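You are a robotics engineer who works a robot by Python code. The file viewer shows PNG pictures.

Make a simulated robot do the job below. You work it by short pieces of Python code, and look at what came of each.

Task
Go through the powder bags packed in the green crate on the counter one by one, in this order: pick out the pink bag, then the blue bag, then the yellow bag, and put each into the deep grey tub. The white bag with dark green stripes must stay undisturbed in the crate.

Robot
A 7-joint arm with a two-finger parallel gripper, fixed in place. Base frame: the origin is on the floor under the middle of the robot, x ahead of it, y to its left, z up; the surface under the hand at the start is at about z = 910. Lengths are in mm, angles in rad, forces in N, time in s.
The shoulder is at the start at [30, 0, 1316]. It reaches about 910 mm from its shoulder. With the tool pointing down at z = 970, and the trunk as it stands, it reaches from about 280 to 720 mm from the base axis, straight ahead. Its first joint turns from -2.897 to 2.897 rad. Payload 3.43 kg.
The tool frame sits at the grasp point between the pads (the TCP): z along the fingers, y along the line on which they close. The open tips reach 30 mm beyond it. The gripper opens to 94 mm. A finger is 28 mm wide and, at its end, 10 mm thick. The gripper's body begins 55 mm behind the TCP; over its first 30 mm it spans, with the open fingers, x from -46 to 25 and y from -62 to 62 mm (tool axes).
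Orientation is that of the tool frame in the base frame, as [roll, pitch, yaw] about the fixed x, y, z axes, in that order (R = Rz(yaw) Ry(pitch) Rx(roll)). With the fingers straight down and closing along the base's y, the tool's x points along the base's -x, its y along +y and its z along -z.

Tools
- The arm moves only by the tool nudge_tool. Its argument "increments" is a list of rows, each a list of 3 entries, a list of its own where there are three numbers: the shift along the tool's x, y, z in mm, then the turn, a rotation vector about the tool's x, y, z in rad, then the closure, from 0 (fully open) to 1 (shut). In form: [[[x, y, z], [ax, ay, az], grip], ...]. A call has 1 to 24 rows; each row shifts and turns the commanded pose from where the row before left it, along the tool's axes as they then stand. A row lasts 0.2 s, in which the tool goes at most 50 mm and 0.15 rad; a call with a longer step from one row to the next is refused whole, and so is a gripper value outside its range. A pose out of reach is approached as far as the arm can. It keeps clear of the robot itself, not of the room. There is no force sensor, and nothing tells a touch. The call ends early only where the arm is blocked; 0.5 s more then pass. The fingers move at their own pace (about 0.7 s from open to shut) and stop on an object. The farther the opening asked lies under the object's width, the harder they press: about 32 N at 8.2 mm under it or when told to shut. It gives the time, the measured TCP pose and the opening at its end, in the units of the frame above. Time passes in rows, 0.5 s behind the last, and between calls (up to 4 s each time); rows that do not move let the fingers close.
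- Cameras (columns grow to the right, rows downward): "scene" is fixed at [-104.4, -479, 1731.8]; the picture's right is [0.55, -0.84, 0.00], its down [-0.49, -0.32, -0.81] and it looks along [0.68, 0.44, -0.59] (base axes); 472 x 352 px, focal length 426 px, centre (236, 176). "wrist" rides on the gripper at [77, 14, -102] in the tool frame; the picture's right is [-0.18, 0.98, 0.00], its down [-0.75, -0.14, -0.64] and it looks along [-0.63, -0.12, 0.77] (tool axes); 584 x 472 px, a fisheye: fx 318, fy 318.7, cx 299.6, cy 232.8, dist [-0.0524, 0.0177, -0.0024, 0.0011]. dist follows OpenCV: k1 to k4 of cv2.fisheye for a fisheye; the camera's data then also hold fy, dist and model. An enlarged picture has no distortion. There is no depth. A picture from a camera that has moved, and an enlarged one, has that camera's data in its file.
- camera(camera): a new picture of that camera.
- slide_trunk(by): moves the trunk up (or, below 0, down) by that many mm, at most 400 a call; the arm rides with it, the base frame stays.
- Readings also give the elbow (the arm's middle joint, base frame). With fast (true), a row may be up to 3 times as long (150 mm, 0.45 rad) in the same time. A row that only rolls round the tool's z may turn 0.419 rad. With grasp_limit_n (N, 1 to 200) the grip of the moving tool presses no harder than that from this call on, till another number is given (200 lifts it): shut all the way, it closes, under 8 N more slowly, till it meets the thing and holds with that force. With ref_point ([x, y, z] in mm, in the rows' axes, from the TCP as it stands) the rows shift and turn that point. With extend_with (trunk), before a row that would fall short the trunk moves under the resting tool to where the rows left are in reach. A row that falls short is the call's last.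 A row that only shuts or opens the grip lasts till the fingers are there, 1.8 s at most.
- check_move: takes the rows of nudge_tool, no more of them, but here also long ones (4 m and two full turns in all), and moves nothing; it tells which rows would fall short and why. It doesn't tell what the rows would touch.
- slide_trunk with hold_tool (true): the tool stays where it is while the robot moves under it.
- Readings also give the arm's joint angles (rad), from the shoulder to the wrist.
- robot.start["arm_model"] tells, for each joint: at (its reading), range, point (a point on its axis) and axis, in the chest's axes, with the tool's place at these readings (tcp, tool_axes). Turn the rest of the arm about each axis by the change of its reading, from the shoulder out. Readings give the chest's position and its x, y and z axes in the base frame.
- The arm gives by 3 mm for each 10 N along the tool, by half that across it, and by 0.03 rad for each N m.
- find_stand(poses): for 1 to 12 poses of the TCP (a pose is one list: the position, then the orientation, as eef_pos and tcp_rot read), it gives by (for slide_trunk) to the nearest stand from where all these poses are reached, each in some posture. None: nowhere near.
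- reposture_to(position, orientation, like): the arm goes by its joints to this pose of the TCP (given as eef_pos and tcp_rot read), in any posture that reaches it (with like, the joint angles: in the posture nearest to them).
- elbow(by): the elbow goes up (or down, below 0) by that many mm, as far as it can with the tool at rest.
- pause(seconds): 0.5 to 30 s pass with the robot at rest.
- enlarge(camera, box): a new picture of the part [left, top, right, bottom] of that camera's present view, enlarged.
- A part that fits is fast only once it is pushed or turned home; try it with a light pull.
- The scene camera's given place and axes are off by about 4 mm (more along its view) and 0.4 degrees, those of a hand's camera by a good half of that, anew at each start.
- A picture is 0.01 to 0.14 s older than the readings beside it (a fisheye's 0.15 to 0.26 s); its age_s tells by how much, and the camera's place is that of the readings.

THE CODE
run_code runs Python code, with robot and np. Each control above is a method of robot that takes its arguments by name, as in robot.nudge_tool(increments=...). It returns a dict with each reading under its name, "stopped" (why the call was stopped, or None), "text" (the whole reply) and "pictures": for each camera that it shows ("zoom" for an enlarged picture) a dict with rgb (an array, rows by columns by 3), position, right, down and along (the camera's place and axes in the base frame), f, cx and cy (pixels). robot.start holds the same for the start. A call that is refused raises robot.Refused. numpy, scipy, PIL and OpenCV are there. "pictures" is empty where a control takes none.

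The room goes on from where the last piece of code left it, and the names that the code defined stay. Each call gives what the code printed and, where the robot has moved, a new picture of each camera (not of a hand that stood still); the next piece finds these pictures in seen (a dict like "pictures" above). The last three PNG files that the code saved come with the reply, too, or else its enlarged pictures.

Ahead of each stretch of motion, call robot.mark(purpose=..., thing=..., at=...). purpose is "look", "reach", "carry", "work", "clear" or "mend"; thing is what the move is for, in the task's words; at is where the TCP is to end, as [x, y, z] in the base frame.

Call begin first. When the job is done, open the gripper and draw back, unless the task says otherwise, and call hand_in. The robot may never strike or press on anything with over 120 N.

Request:
begin()

```text
The code runs in /workdir/runs/start0.
clock: 0.0
eef_pos: [377.2, 78.6, 1361.8]
tcp_rot: [3.139, 0.0, -3.142]
finger_gap: 94.1
joint angles: [-0.18, -0.002, 0.045, 2.026, 0.002, 1.117, 0.223]
elbow: [63.1, 9.4, 1679.1]
trunk travel left (down, up): [-325.0, 265.0]
chest position: [-0.1, -1.2, 1314.4]
chest axes: [[1.0, -0.0002, -0.0001], [0.0002, 1.0, 0.0], [0.0001, 0.0, 1.0]]
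at 0 s; pictures: scene, wrist
```

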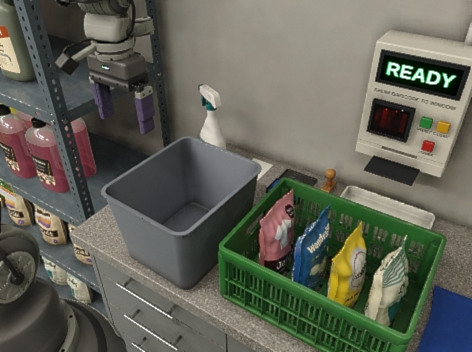

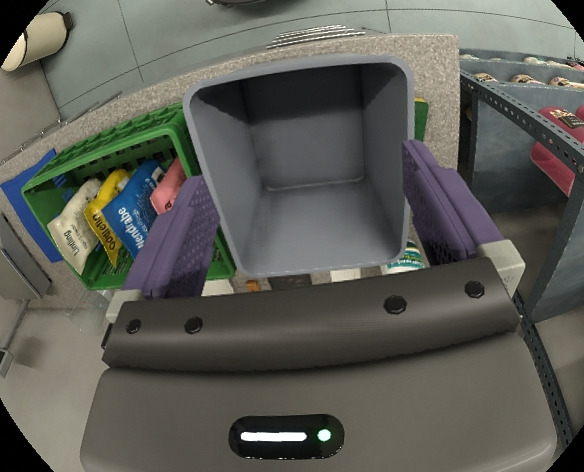

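```python
import json
from PIL import Image
for k,v in robot.start.items():
    if k!='pictures': print(k, v)
for c,p in robot.start['pictures'].items():
    print(c,{k:v for k,v in p.items() if k!='rgb'})
z1=robot.enlarge(camera='scene',box=[210,165,460,352])
z2=robot.enlarge(camera='scene',box=[85,115,285,300])
z3=robot.enlarge(camera='wrist',box=[10,90,240,310])
for z in (z1,z2,z3):
    p=z['pictures']['zoom']; print(p['rgb'].shape,{k:v for k,v in p.items() if k!='rgb'})
```

```text
stopped None
text clock: 0.0
eef_pos: [377.2, 78.6, 1361.8]
tcp_rot: [3.139, 0.0, -3.142]
finger_gap: 94.1
joint angles: [-0.18, -0.002, 0.045, 2.026, 0.002, 1.117, 0.223]
elbow: [63.1, 9.4, 1679.1]
trunk travel left (down, up): [-325.0, 265.0]
chest position: [-0.1, -1.2, 1314.4]
chest axes: [[1.0, -0.0002, -0.0001], [0.0002, 1.0, 0.0], [0.0001, 0.0, 1.0]]
clock 0.0
eef_pos [377.2, 78.6, 1361.8]
tcp_rot [3.139, 0.0, -3.142]
finger_gap 94.1
joint angles [-0.18, -0.002, 0.045, 2.026, 0.002, 1.117, 0.223]
elbow [63.1, 9.4, 1679.1]
trunk travel left (down, up) [-325.0, 265.0]
chest position [-0.1, -1.2, 1314.4]
chest axes [[1.0, -0.0002, -0.0001], [0.0002, 1.0, 0.0], [0.0001, 0.0, 1.0]]
arm_model {'at': [-0.17942, -0.00157, 0.04451, 2.0258, 0.00087, 1.11631, 0.2234], 'range': [[-2.86234, 2.86234], [-1.46608, 2.05949], [-2.56563, 2.56563], [0.03491, 2.56563], [-2.86234, 2.86234], [-2.00713, 2.00713], [-3.00197, 3.00197]], 'point': [[29.8, 0.0, -165.4], [29.8, 0.0, 0.2], [29.6, -0.1, 109.4], [65.8, 8.2, 364.3], [176.0, 33.3, 351.0], [376.3, 78.9, 250.9], [376.4, 79.0, 180.9]], 'axis': [[0.0001, 0.0, -1.0], [-0.1784, 0.984, 0.0], [-0.0018, -0.0003, 1.0], [-0.222, 0.975, -0.0001], [0.8766, 0.1996, -0.4379], [-0.2216, 0.9751, 0.0007], [0.0011, 0.001, -1.0]], 'slides': [False, False, False, False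, False, False, False], 'tcp': [376.5, 79.1, 45.9], 'tool_axes': [[-1.0, -0.0001, -0.0011], [-0.0001, 1.0, 0.001], [0.0011, 0.001, -1.0]]}
scene {'position': array([-104.4, -479. , 1731.8]), 'right': array([ 0.5489, -0.8359,  0.    ]), 'down': array([-0.4931, -0.3238, -0.8075]), 'along': array([ 0.675 ,  0.4432, -0.5899]), 'f': 426.4, 'cx': 236.0, 'cy': 176.0, 'age_s': 0.038}
wrist {'position': array([ 300.7,   92.2, 1462.2]), 'right': array([1.845e-01, 9.828e-01, 2.000e-04]), 'down': array([ 0.753 , -0.1415,  0.6425]), 'along': array([ 0.6316, -0.1185, -0.7663]), 'f': 318.0, 'cx': 299.6, 'cy': 232.8, 'fy': 318.7, 'dist': array([-0.0524,  0.0177, -0.0024,  0.0011]), 'model': 'fisheye', 'age_s': 0.182}
(352, 472, 3) {'position': array([-104.4, -479. , 1731.8]), 'right': array([ 0.5489, -0.8359,  0.    ]), 'down': array([-0.4931, -0.3238, -0.8075]), 'along': array([ 0.675 ,  0.4432, -0.5899]), 'f': 802.5, 'cx': 49.6, 'cy': 20.7, 'age_s': 0.038}
(352, 472, 3) {'position': array([-104.4, -479. , 1731.8]), 'right': array([ 0.5489, -0.8359,  0.    ]), 'down': array([-0.4931, -0.3238, -0.8075]), 'along': array([ 0.675 ,  0.4432, -0.5899]), 'f': 811.2, 'cx': 333.0, 'cy': 116.1, 'age_s': 0.038}
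(584, 584, 3) {'position': array([ 300.7,   92.2, 1462.2]), 'right': array([1.845e-01, 9.828e-01, 2.000e-04]), 'down': array([ 0.753 , -0.1415,  0.6425]), 'along': array([ 0.6316, -0.1185, -0.7663]), 'f': 419.6, 'cx': 663.9, 'cy': 375.4, 'age_s': 0.182}
at 0 s; pictures: 002_zoom.png, 003_zoom.png, 004_zoom.png
```

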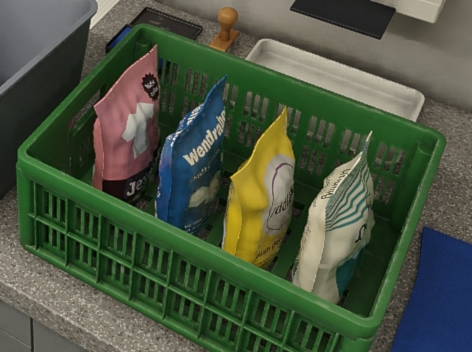

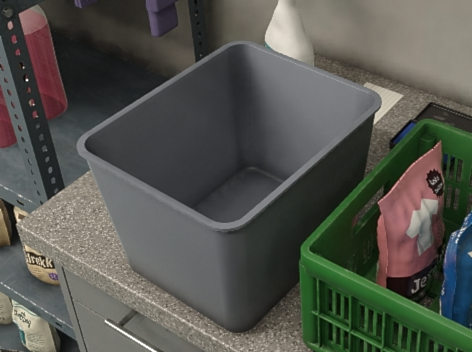

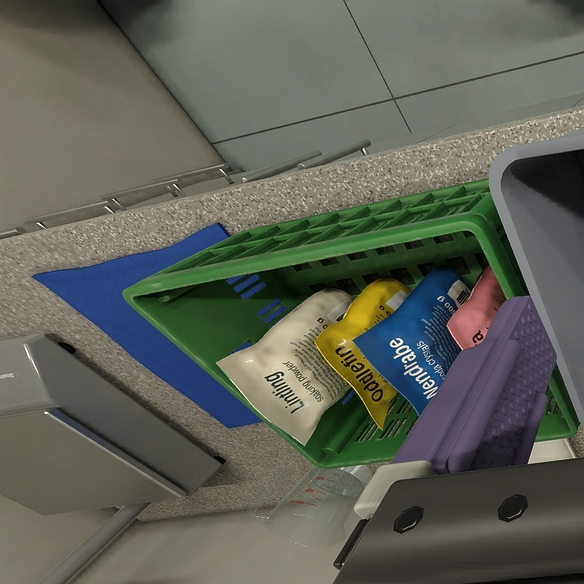

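```python
import cv2
from scipy.spatial.transform import Rotation as Rot
def ray(p,u,v):
    if p.get('model')=='fisheye':
        K=np.array([[p['f'],0,p['cx']],[0,p['fy'],p['cy']],[0,0,1.]])
        q=cv2.fisheye.undistortPoints(np.array([[[u,v]]],float),K,np.array(p['dist'],float))[0,0]
    else: q=np.array([(u-p['cx'])/p['f'],(v-p['cy'])/p['f']])
    d=q[0]*np.array(p['right'])+q[1]*np.array(p['down'])+np.array(p['along'])
    return np.array(p['position'],float), d/np.linalg.norm(d)
def proj(p,X):
    X=np.atleast_2d(np.array(X,float))-p['position']
    c=np.stack([X@p['right'],X@p['down'],X@p['along']],1)
    if p.get('model')=='fisheye':
        K=np.array([[p['f'],0,p['cx']],[0,p['fy'],p['cy']],[0,0,1.]])
        return cv2.fisheye.distortPoints((c[:,:2]/c[:,2:])[None],K,np.array(p['dist'],float))[0]
    return c[:,:2]/c[:,2:]*p['f']+[p['cx'],p['cy']]
def onz(p,u,v,z):
    o,d=ray(p,u,v); return o+d*(z-o[2])/d[2]
def tri(*obs):
    A=np.zeros((3,3));b=np.zeros(3);rs=[ray(*o) for o in obs]
    for o,d in rs:
        M=np.eye(3)-np.outer(d,d);A+=M;b+=M@o
    X=np.linalg.solve(A,b)
    return X.round(1),[round(float(np.linalg.norm(np.cross(X-o,d))),1) for o,d in rs]
def save(p,name,s=2,grid=True):
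    im=cv2.resize(p['rgb'],None,fx=s,fy=s,interpolation=cv2.INTER_CUBIC)
    Image.fromarray(im).save(name)
sA=robot.enlarge(camera='scene',box=[245,180,345,290])['pictures']['zoom']
sB=robot.enlarge(camera='scene',box=[320,210,420,330])['pictures']['zoom']
wA=robot.enlarge(camera='wrist',box=[40,145,200,285])['pictures']['zoom']
save(sA,'sA.png');save(sB,'sB.png');save(wA,'wA.png')
print(sA['rgb'].shape,wA['rgb'].shape)
```

```text
(352, 472, 3) (584, 584, 3)
at 0 s; pictures: sA.png, sB.png, wA.png
```

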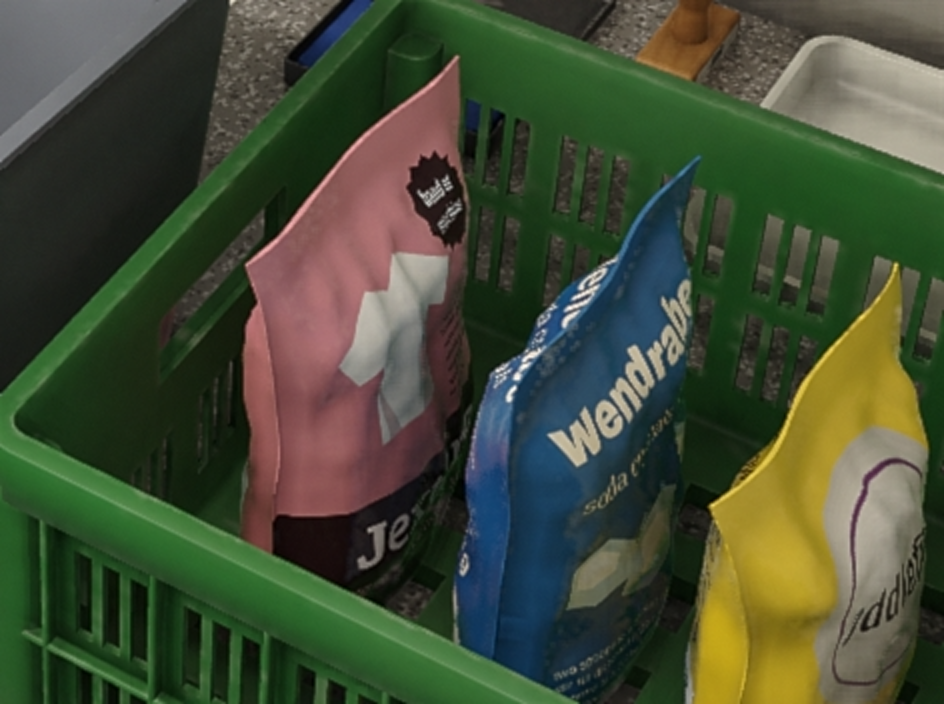

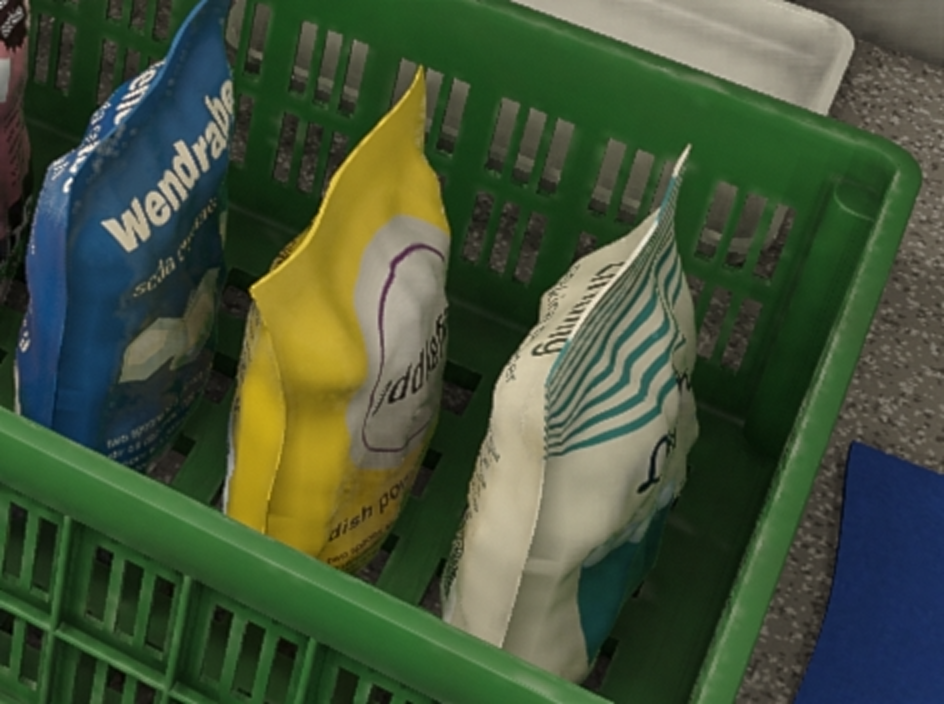

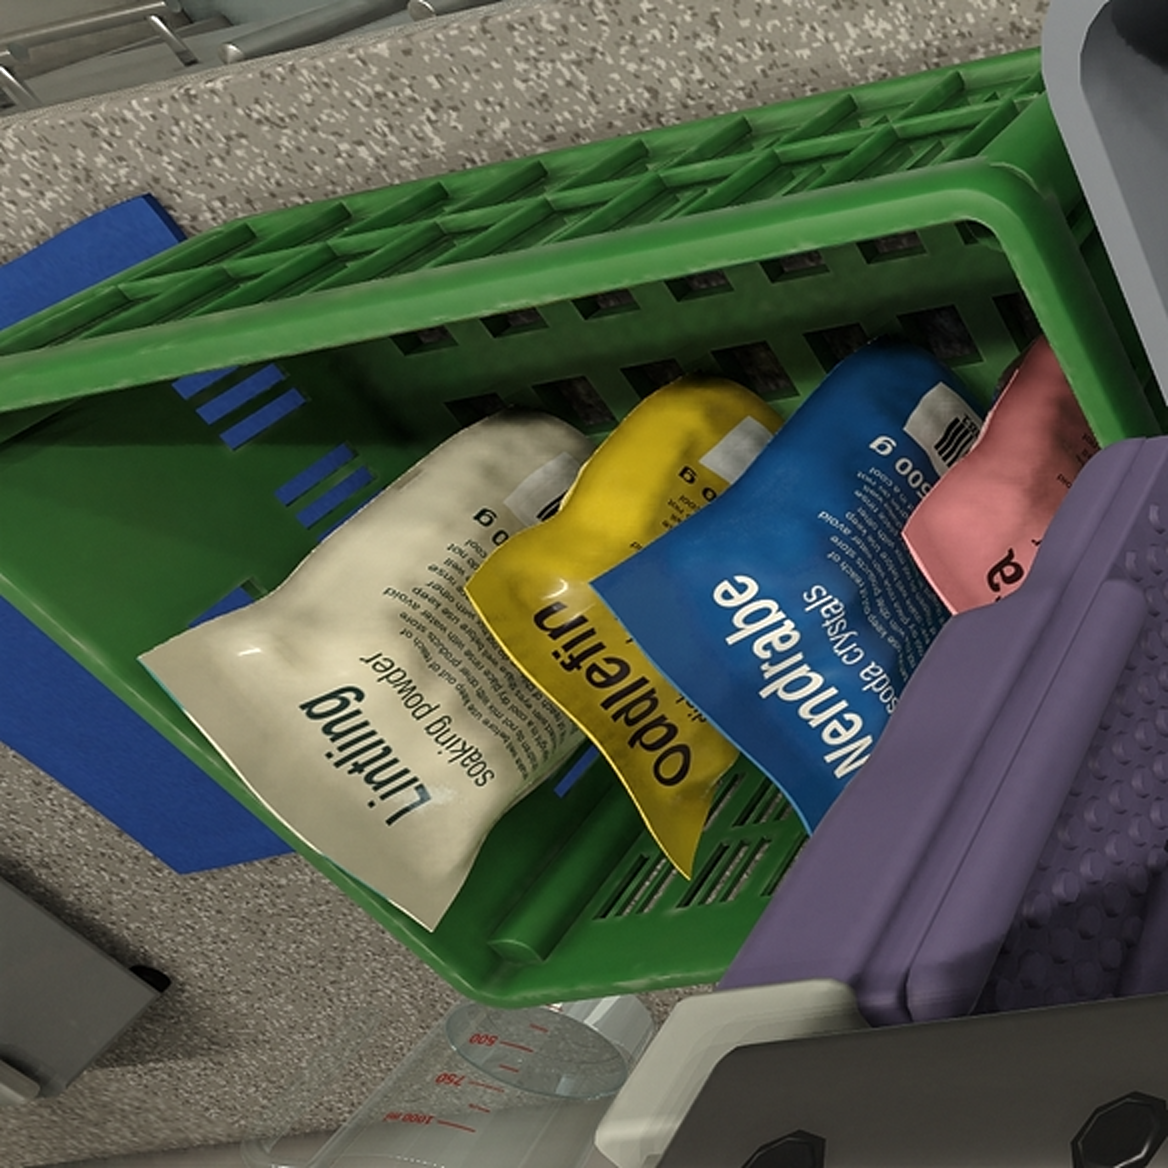

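```python
def h(p,u,v,s=2): return (p,(u+.5)/s-.5,(v+.5)/s-.5)
print('pink near',tri(h(sA,247,264),h(wA,903,534)))
print('blue near',tri(h(sA,512,398),h(wA,591,583)))
print('yel near',tri(h(sB,251,288),h(wA,466,590)))
print('yel far',tri(h(sB,421,66),h(wA,690,880)))
print('white near',tri(h(sB,548,380),h(wA,139,659)))
print('white far',tri(h(sB,690,144),h(wA,432,931)))
S=robot.start['pictures']['scene'];W=robot.start['pictures']['wrist']
sT=robot.enlarge(camera='scene',box=[95,125,275,295])['pictures']['zoom']
wT=robot.enlarge(camera='wrist',box=[170,40,440,300])['pictures']['zoom']
save(sT,'sT.png');save(wT,'wT.png');save(S,'S.png',3)
```

```text
pink near (array([ 481.1, -153.3, 1124.3]), [1.5, 1.5])
blue near (array([ 478.3, -253. , 1122.5]), [0.9, 0.9])
yel near (array([ 486.9, -317.4, 1101.5]), [1.3, 1.3])
yel far (array([ 621. , -327.3, 1104.1]), [2.1, 2.1])
white near (array([ 482.1, -415.6, 1121.3]), [2.2, 2.2])
white far (array([ 616.1, -423.4, 1118.7]), [2.5, 2.5])
at 0 s; pictures: sT.png, wT.png, S.png
```

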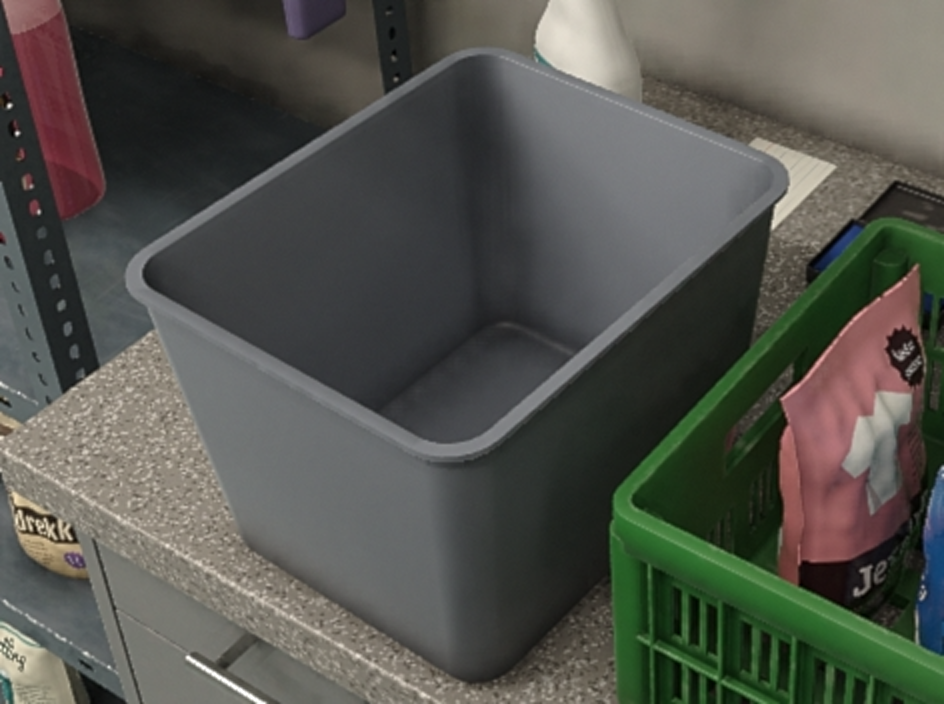

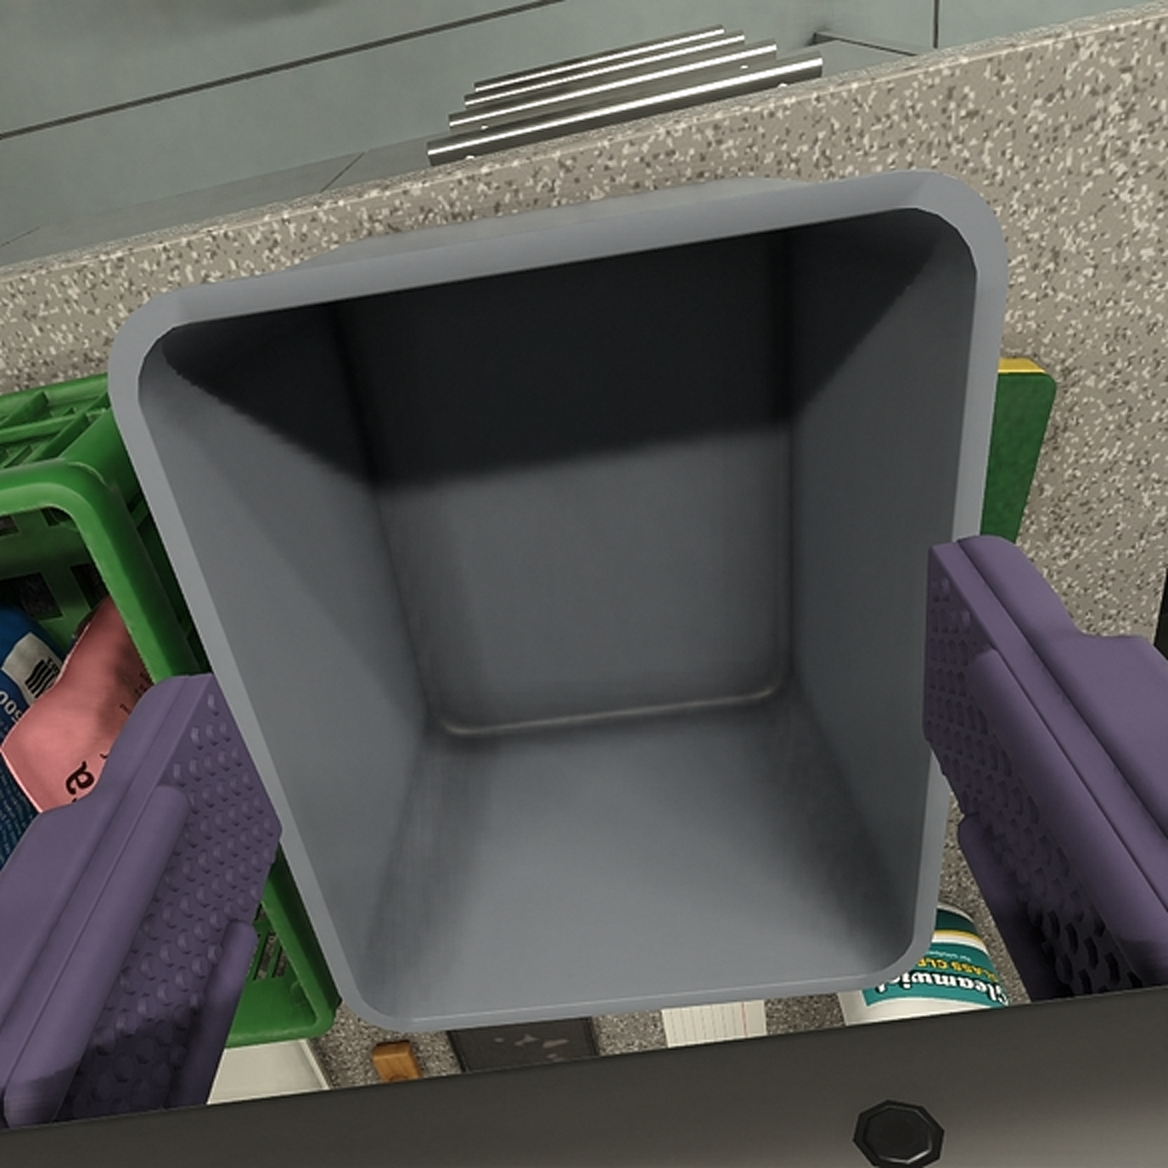

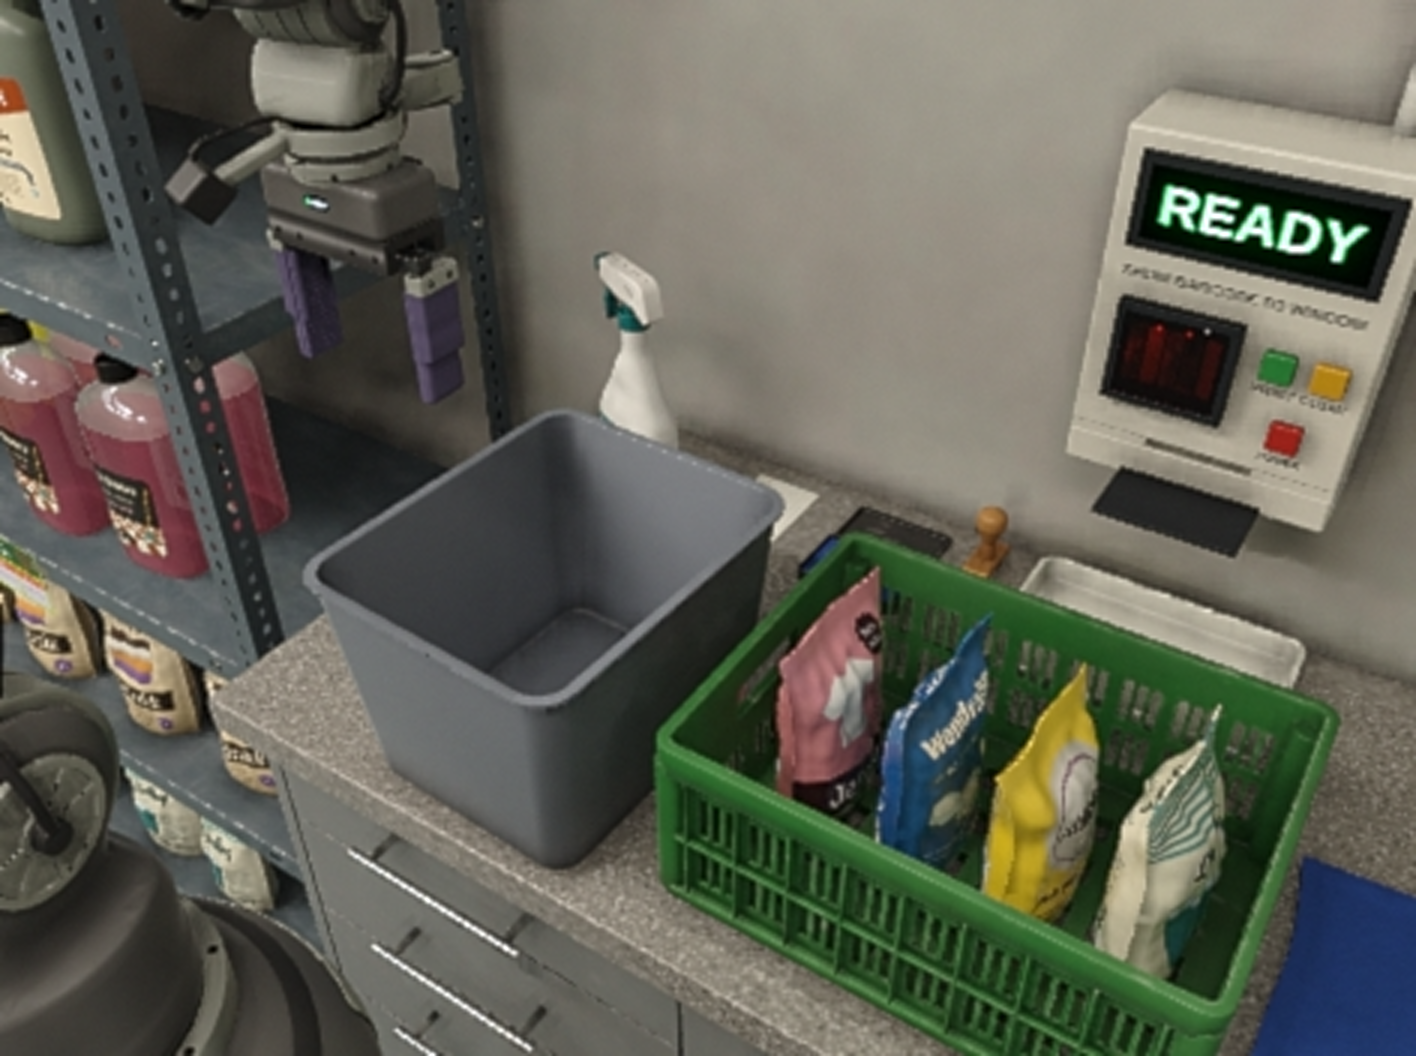

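```python
print('tub near right',tri(h(sT,447,443),h(wT,155,343)))
print('tub near left',tri(h(sT,143,272),h(wT,955,227)))
print('tub far left',tri(h(sT,485,56),h(wT,900,963)))
print('tub far right',tri(h(sT,772,172),h(wT,372,1010)))
print('tub floor far left',tri(h(sT,505,323),h(wT,772,695)))
print('crate near left',tri(h(sA,15,420),h(wA,990,225)))
for z in (1120,1130,1140):
    print(z,[onz(*h(wT,*q),z).round() for q in [(155,343),(955,227),(900,963),(372,1010)]])
    print(z,[onz(*h(sT,*q),z).round() for q in [(447,443),(143,272),(485,56),(772,172)]])
print('floor',[onz(*h(wT,*q),915).round() for q in [(447,730),(775,692),(345,400),(785,400)]])
for z in (1070,1080):
    print('crate',[onz(*h(S,*q,3),z).round() for q in [(672,735),(855,545),(1322,715),(1210,1008)]])
print('pink far',onz(*h(sA,458,56),1124).round(),'blue far',onz(*h(sA,700,156),1122).round())
print('counter',onz(*h(S,215,697,3),910),onz(*h(S,900,1056,3),910),onz(*h(S,1320,660,3),910))
```

```text
tub near right (array([ 358.8,  -35.2, 1130.1]), [1.0, 1.0])
tub near left (array([ 369.6,  186.4, 1134.7]), [0.1, 0.1])
tub far left (array([ 656.1,  178.7, 1127.3]), [3.1, 3.1])
tub far right (array([ 634.4,  -54.1, 1135.5]), [3.4, 3.4])
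tub floor far left (array([628.7, 154.3, 932. ]), [1.0, 1.0])
crate near left (array([ 413.1, -106.6, 1084.3]), [1.3, 1.3])
1120 [array([ 360.,  -39., 1120.]), array([ 373.,  191., 1120.]), array([ 659.,  181., 1120.]), array([ 645.,  -59., 1120.])]
1120 [array([ 368.,  -28., 1120.]), array([ 381.,  203., 1120.]), array([ 670.,  188., 1120.]), array([ 659.,  -42., 1120.])]
1130 [array([ 358.,  -35., 1130.]), array([ 371.,  188., 1130.]), array([ 649.,  178., 1130.]), array([ 635.,  -55., 1130.])]
1130 [array([ 360.,  -35., 1130.]), array([ 373.,  192., 1130.]), array([ 658.,  177., 1130.]), array([ 647.,  -49., 1130.])]
1140 [array([ 356.,  -31., 1140.]), array([ 369.,  185., 1140.]), array([ 638.,  175., 1140.]), array([ 625.,  -50., 1140.])]
1140 [array([ 352.,  -43., 1140.]), array([ 365.,  181., 1140.]), array([ 645.,  167., 1140.]), array([ 634.,  -56., 1140.])]
floor [array([626., -35., 915.]), array([636., 158., 915.]), array([436., -37., 915.]), array([475., 172., 915.])]
crate [array([ 429.,  -97., 1070.]), array([ 702., -100., 1070.]), array([ 706., -483., 1070.]), array([ 419., -483., 1070.])]
crate [array([ 420., -103., 1080.]), array([ 690., -106., 1080.]), array([ 694., -483., 1080.]), array([ 411., -483., 1080.])]
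pink far [ 622. -160. 1124.] blue far [ 620. -255. 1122.]
counter [365.88545263 375.30936604 910.        ] [ 388.91999864 -314.21423451  910.        ] [ 978.97840968 -465.82959558  910.        ]
at 0 s; pictures: none, as the robot has not moved
```

```python
from scipy.spatial.transform import Slerp
from scipy.interpolate import PchipInterpolator
state={'pos':np.array(robot.start['eef_pos'],float),'rot':Rot.from_euler('xyz',robot.start['tcp_rot']),'grip':0.0}
def down(yaw_deg=0): return Rot.from_euler('z',yaw_deg,degrees=True)*Rot.from_euler('xyz',[np.pi,0,np.pi])
def upd(r):
    state['pos']=np.array(r['eef_pos'],float);state['rot']=Rot.from_euler('xyz',r['tcp_rot']);state['last']=r
    print({k:r[k] for k in ('clock','eef_pos','tcp_rot','finger_gap','joint angles','stopped')})
def to_rows(P,Rs,G):
    p=state['pos'];R=state['rot'];rows=[]
    for q,Q,g in zip(P,Rs,G):
        rows.append([[float(a) for a in R.inv().apply(q-p)],[float(a) for a in (R.inv()*Q).as_rotvec()],float(g)])
        p=q;R=Q
    return rows
def ease(t): return t*t*(3-2*t)
def line(pos,rot=None,grip=None,n=None,vmax=42):
    pos=np.array(pos,float);rot=state['rot'] if rot is None else rot;grip=state['grip'] if grip is None else grip
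    d=np.linalg.norm(pos-state['pos']);a=(state['rot'].inv()*rot).magnitude()
    if n is None: n=int(max(2,np.ceil(1.5*d/vmax),np.ceil(1.5*a/0.14)))
    s=ease(np.arange(1,n+1)/n)
    sl=Slerp([0,1],Rot.concatenate([state['rot'],rot]))
    return to_rows([state['pos']+(pos-state['pos'])*k for k in s],[sl(k) for k in s],[grip]*n)
def go(rows,**kw):
    r=robot.nudge_tool(increments=rows,**kw);state['grip']=rows[-1][2];upd(r);return r
def gap(mm): return 1-mm/94.
rows=line([551,-157,1190],down(-2.8),gap(72))
print(robot.check_move(increments=rows)['text'])
robot.mark(purpose='reach',thing='pink bag',at=[551,-157,1190])
r=go(rows)
```

```text
every row is in reach
{'clock': 3.1, 'eef_pos': [550.1, -155.4, 1188.6], 'tcp_rot': [-3.141, -0.003, 3.094], 'finger_gap': 72.0, 'joint angles': [0.223, 0.681, -0.101, 1.566, 0.079, 0.902, -0.304], 'stopped': None}
at 3 s; pictures: scene, wrist
```

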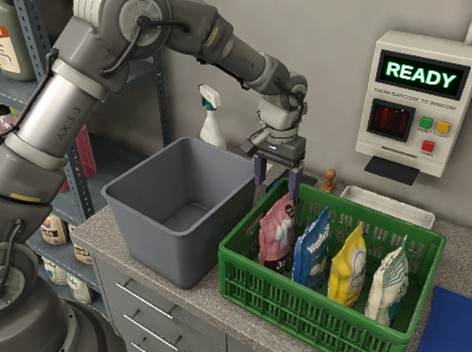

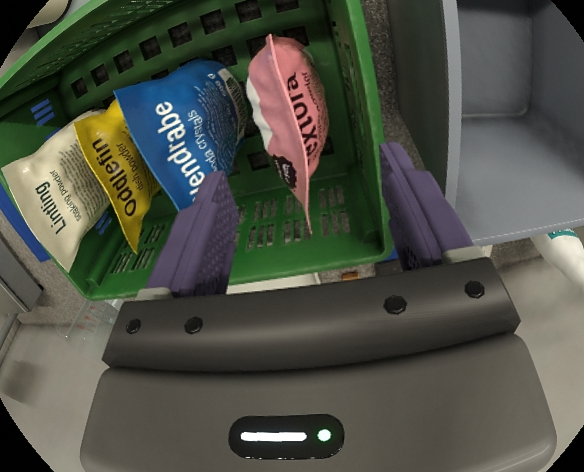

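```python
W1=seen['wrist']
wB=robot.enlarge(camera='wrist',box=[100,10,400,260])['pictures']['zoom']
save(wB,'wB.png');save(W1,'W1.png',2)
print('pink near',tri(h(sA,247,264),(W1,270,35)), tri(h(wA,903,534),(W1,270,35)))
print('pink far',tri(h(sA,458,56),(W1,311,235)))
print('blue near',tri(h(sA,512,398),(W1,114,91)))
```

```text
pink near (array([ 482. , -155.6, 1126.6]), [1.6, 1.6]) (array([ 483.4, -157.8, 1116.8]), [0.2, 0.2])
pink far (array([ 610.1, -164.3, 1132.6]), [0.9, 0.9])
blue near (array([ 479.3, -253.9, 1122.5]), [2.0, 2.0])
at 3 s; pictures: wB.png, W1.png
```

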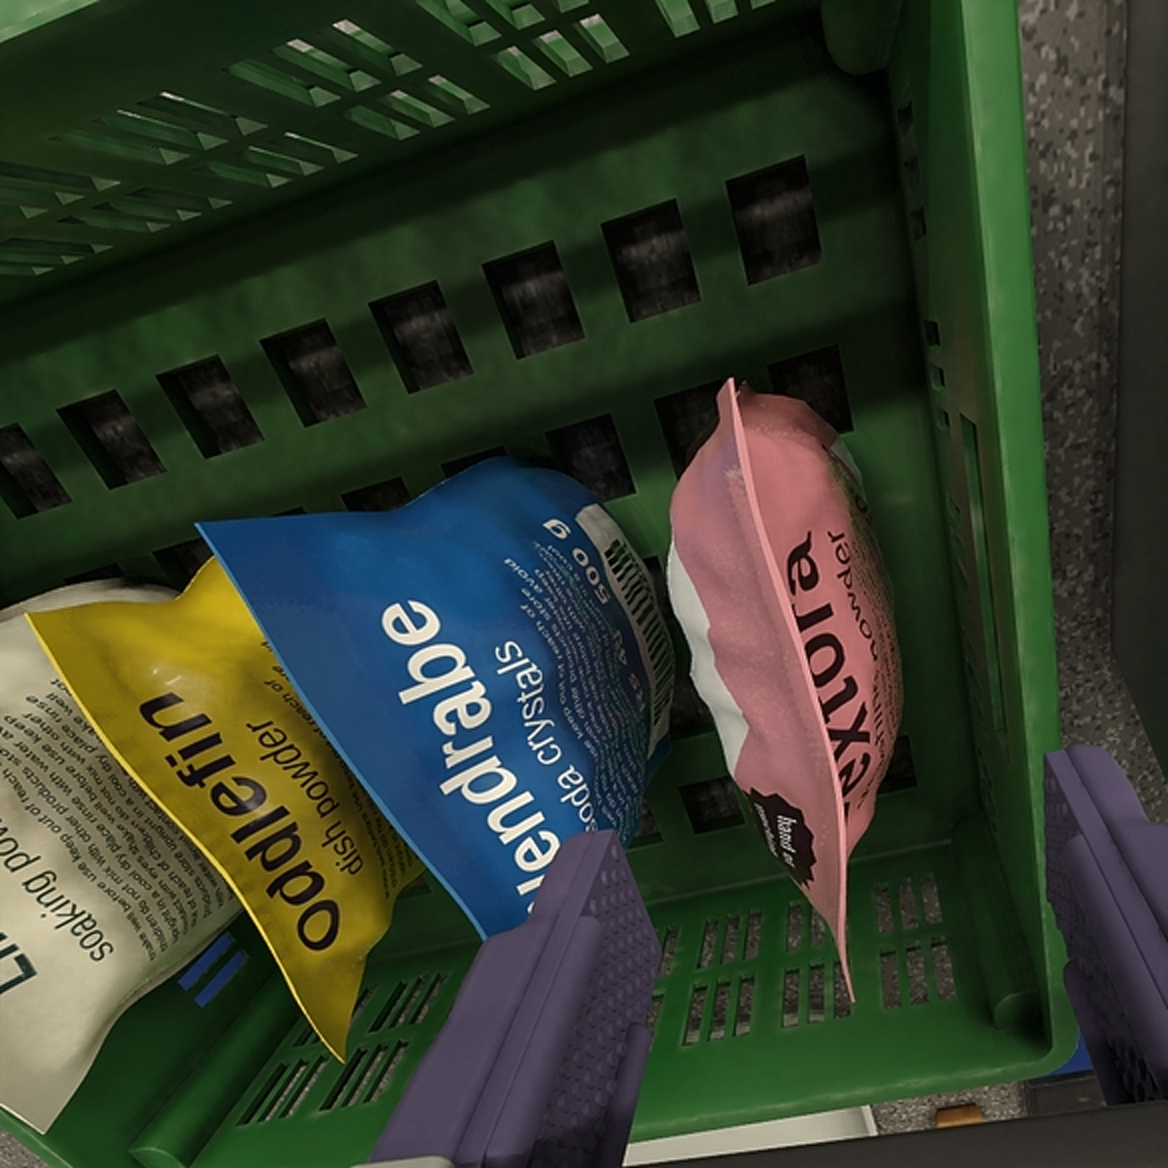

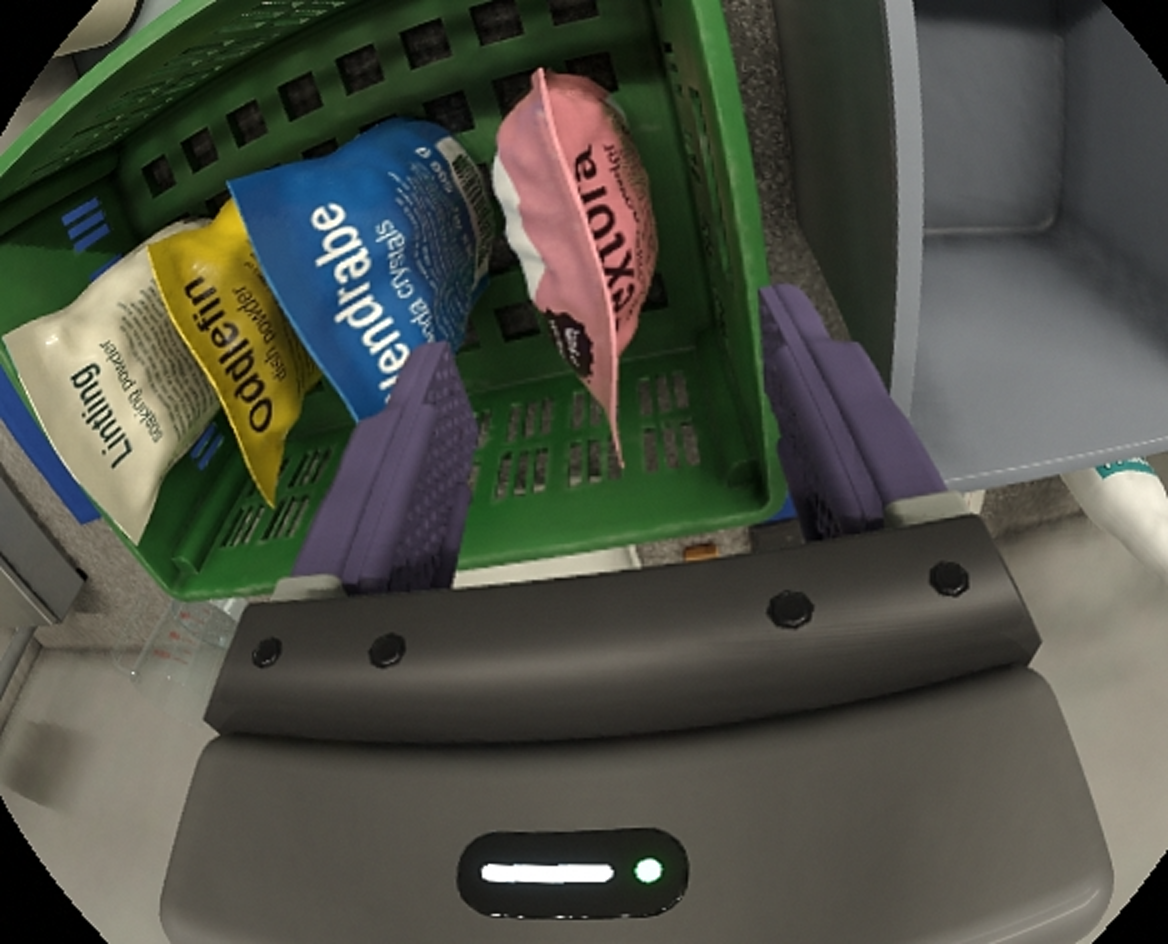

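```python
print('pink near',tri(h(sA,247,264),h(wB,731,378),h(wA,903,534)))
print('pink far',tri(h(sA,458,56),h(wB,853,1001)))
print('blue near',tri(h(sA,512,398),h(wB,195,523),h(wA,591,583)))
print('yel near',tri(h(sB,251,288),h(wB,25,613),h(wA,466,590)))
print('yel far',tri(h(sB,421,66),h(wB,345,1063),h(wA,690,880)))
for z in (1080,1050,1020,980):
    print(z,[onz(*h(wB,*q),z).round() for q in [(668,560),(700,690),(900,700),(885,560),(660,700)]])
print('seam',[onz(*h(wB,*q),1126).round() for q in [(731,378),(750,520),(790,640),(825,750),(843,850),(853,1001)]])
print('crate rim inner',[onz(*h(wB,*q),1082).round() for q in [(975,200),(1020,600),(1045,1000)]])
print(W1['position'])
```

```text
pink near (array([ 481.7, -154.6, 1123.9]), [1.7, 2.2, 2.2])
pink far (array([ 609.7, -164.2, 1132.4]), [1.4, 1.4])
blue near (array([ 479. , -254. , 1122.7]), [2.0, 2.1, 0.3])
yel near (array([ 486.9, -317.5, 1101.6]), [1.2, 0.3, 1.5])
yel far (array([ 620.5, -327.3, 1104.1]), [2.4, 0.7, 1.8])
1080 [array([ 513., -185., 1080.]), array([ 542., -188., 1080.]), array([ 556., -139., 1080.]), array([ 524., -137., 1080.]), array([ 543., -198., 1080.])]
1050 [array([ 518., -192., 1050.]), array([ 552., -194., 1050.]), array([ 568., -139., 1050.]), array([ 531., -136., 1050.]), array([ 552., -206., 1050.])]
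1020 [array([ 523., -198., 1020.]), array([ 561., -201., 1020.]), array([ 579., -139., 1020.]), array([ 537., -136., 1020.]), array([ 561., -215., 1020.])]
980 [array([ 530., -206.,  980.]), array([ 574., -210.,  980.]), array([ 594., -138.,  980.]), array([ 546., -135.,  980.]), array([ 574., -226.,  980.])]
seam [array([ 482., -157., 1126.]), array([ 502., -159., 1126.]), array([ 523., -158., 1126.]), array([ 546., -156., 1126.]), array([ 569., -157., 1126.]), array([ 613., -164., 1126.])]
crate rim inner [array([ 469., -110., 1082.]), array([ 539., -108., 1082.]), array([ 663., -110., 1082.])]
[ 476.5 -140.1 1291.6]
at 3 s; pictures: none, as the robot has not moved
```

```python
robot.mark(purpose='reach',thing='pink bag',at=[547,-162,1086])
rows=line([547,-162,1086],down(-3.5),gap(66),n=7)
rows.append([[0,0,0],[0,0,0],gap(66)])
rows.append([[0,0,0],[0,0,0],1.0])
r=go(rows,grasp_limit_n=26)
z=robot.enlarge(camera='scene',box=[225,150,345,290])
```

```text
{'clock': 7.5, 'eef_pos': [548.4, -163.8, 1087.4], 'tcp_rot': [3.141, 0.004, 3.081], 'finger_gap': 26.8, 'joint angles': [0.251, 0.853, -0.082, 1.599, 0.099, 0.691, -0.321], 'stopped': None}
at 7 s; pictures: scene, wrist, 015_zoom.png
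```

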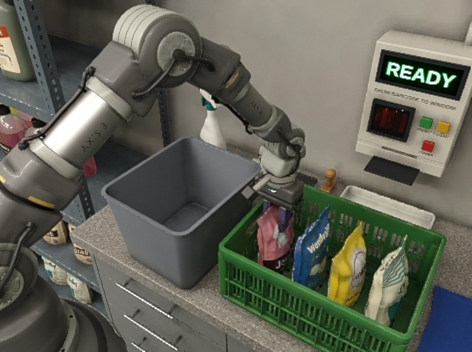

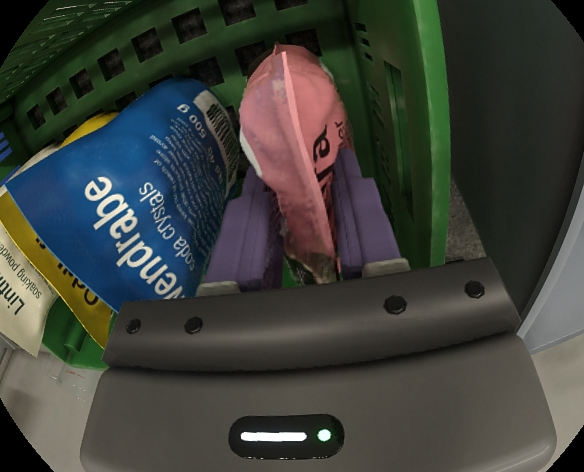

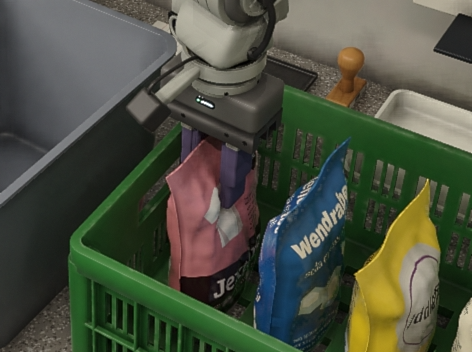

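```python
robot.mark(purpose='carry',thing='pink bag',at=[548,-160,1340])
r=go(line([548,-160,1340],n=11))
z=robot.enlarge(camera='scene',box=[190,60,390,260])
```

```text
{'clock': 10.9, 'eef_pos': [548.2, -158.8, 1339.9], 'tcp_rot': [3.141, 0.007, 3.079], 'finger_gap': 0.0, 'joint angles': [0.229, 0.51, -0.106, 1.384, 0.058, 1.244, -0.279], 'stopped': None}
at 11 s; pictures: scene, wrist, 018_zoom.png
```

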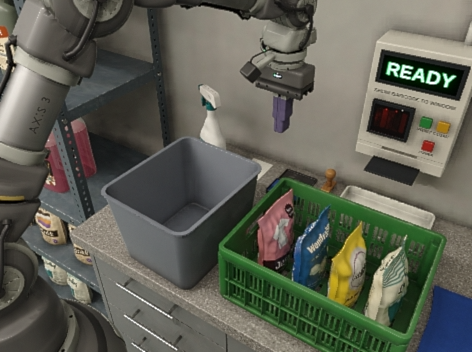

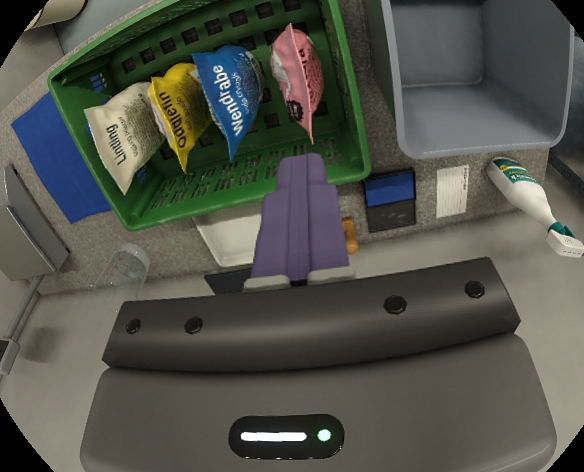

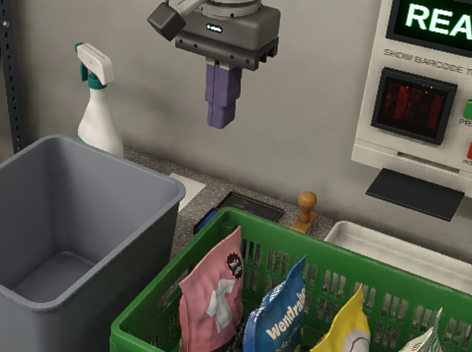

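```python
W2=seen['wrist']
sA2=robot.enlarge(camera='scene',box=[245,180,345,290])['pictures']['zoom']
wC=robot.enlarge(camera='wrist',box=[180,10,350,170])['pictures']['zoom']
wD=robot.enlarge(camera='wrist',box=[360,0,584,200])['pictures']['zoom']
save(sA2,'sA2.png');save(wC,'wC.png');save(wD,'wD.png')
```

```text
at 11 s; pictures: sA2.png, wC.png, wD.png
```

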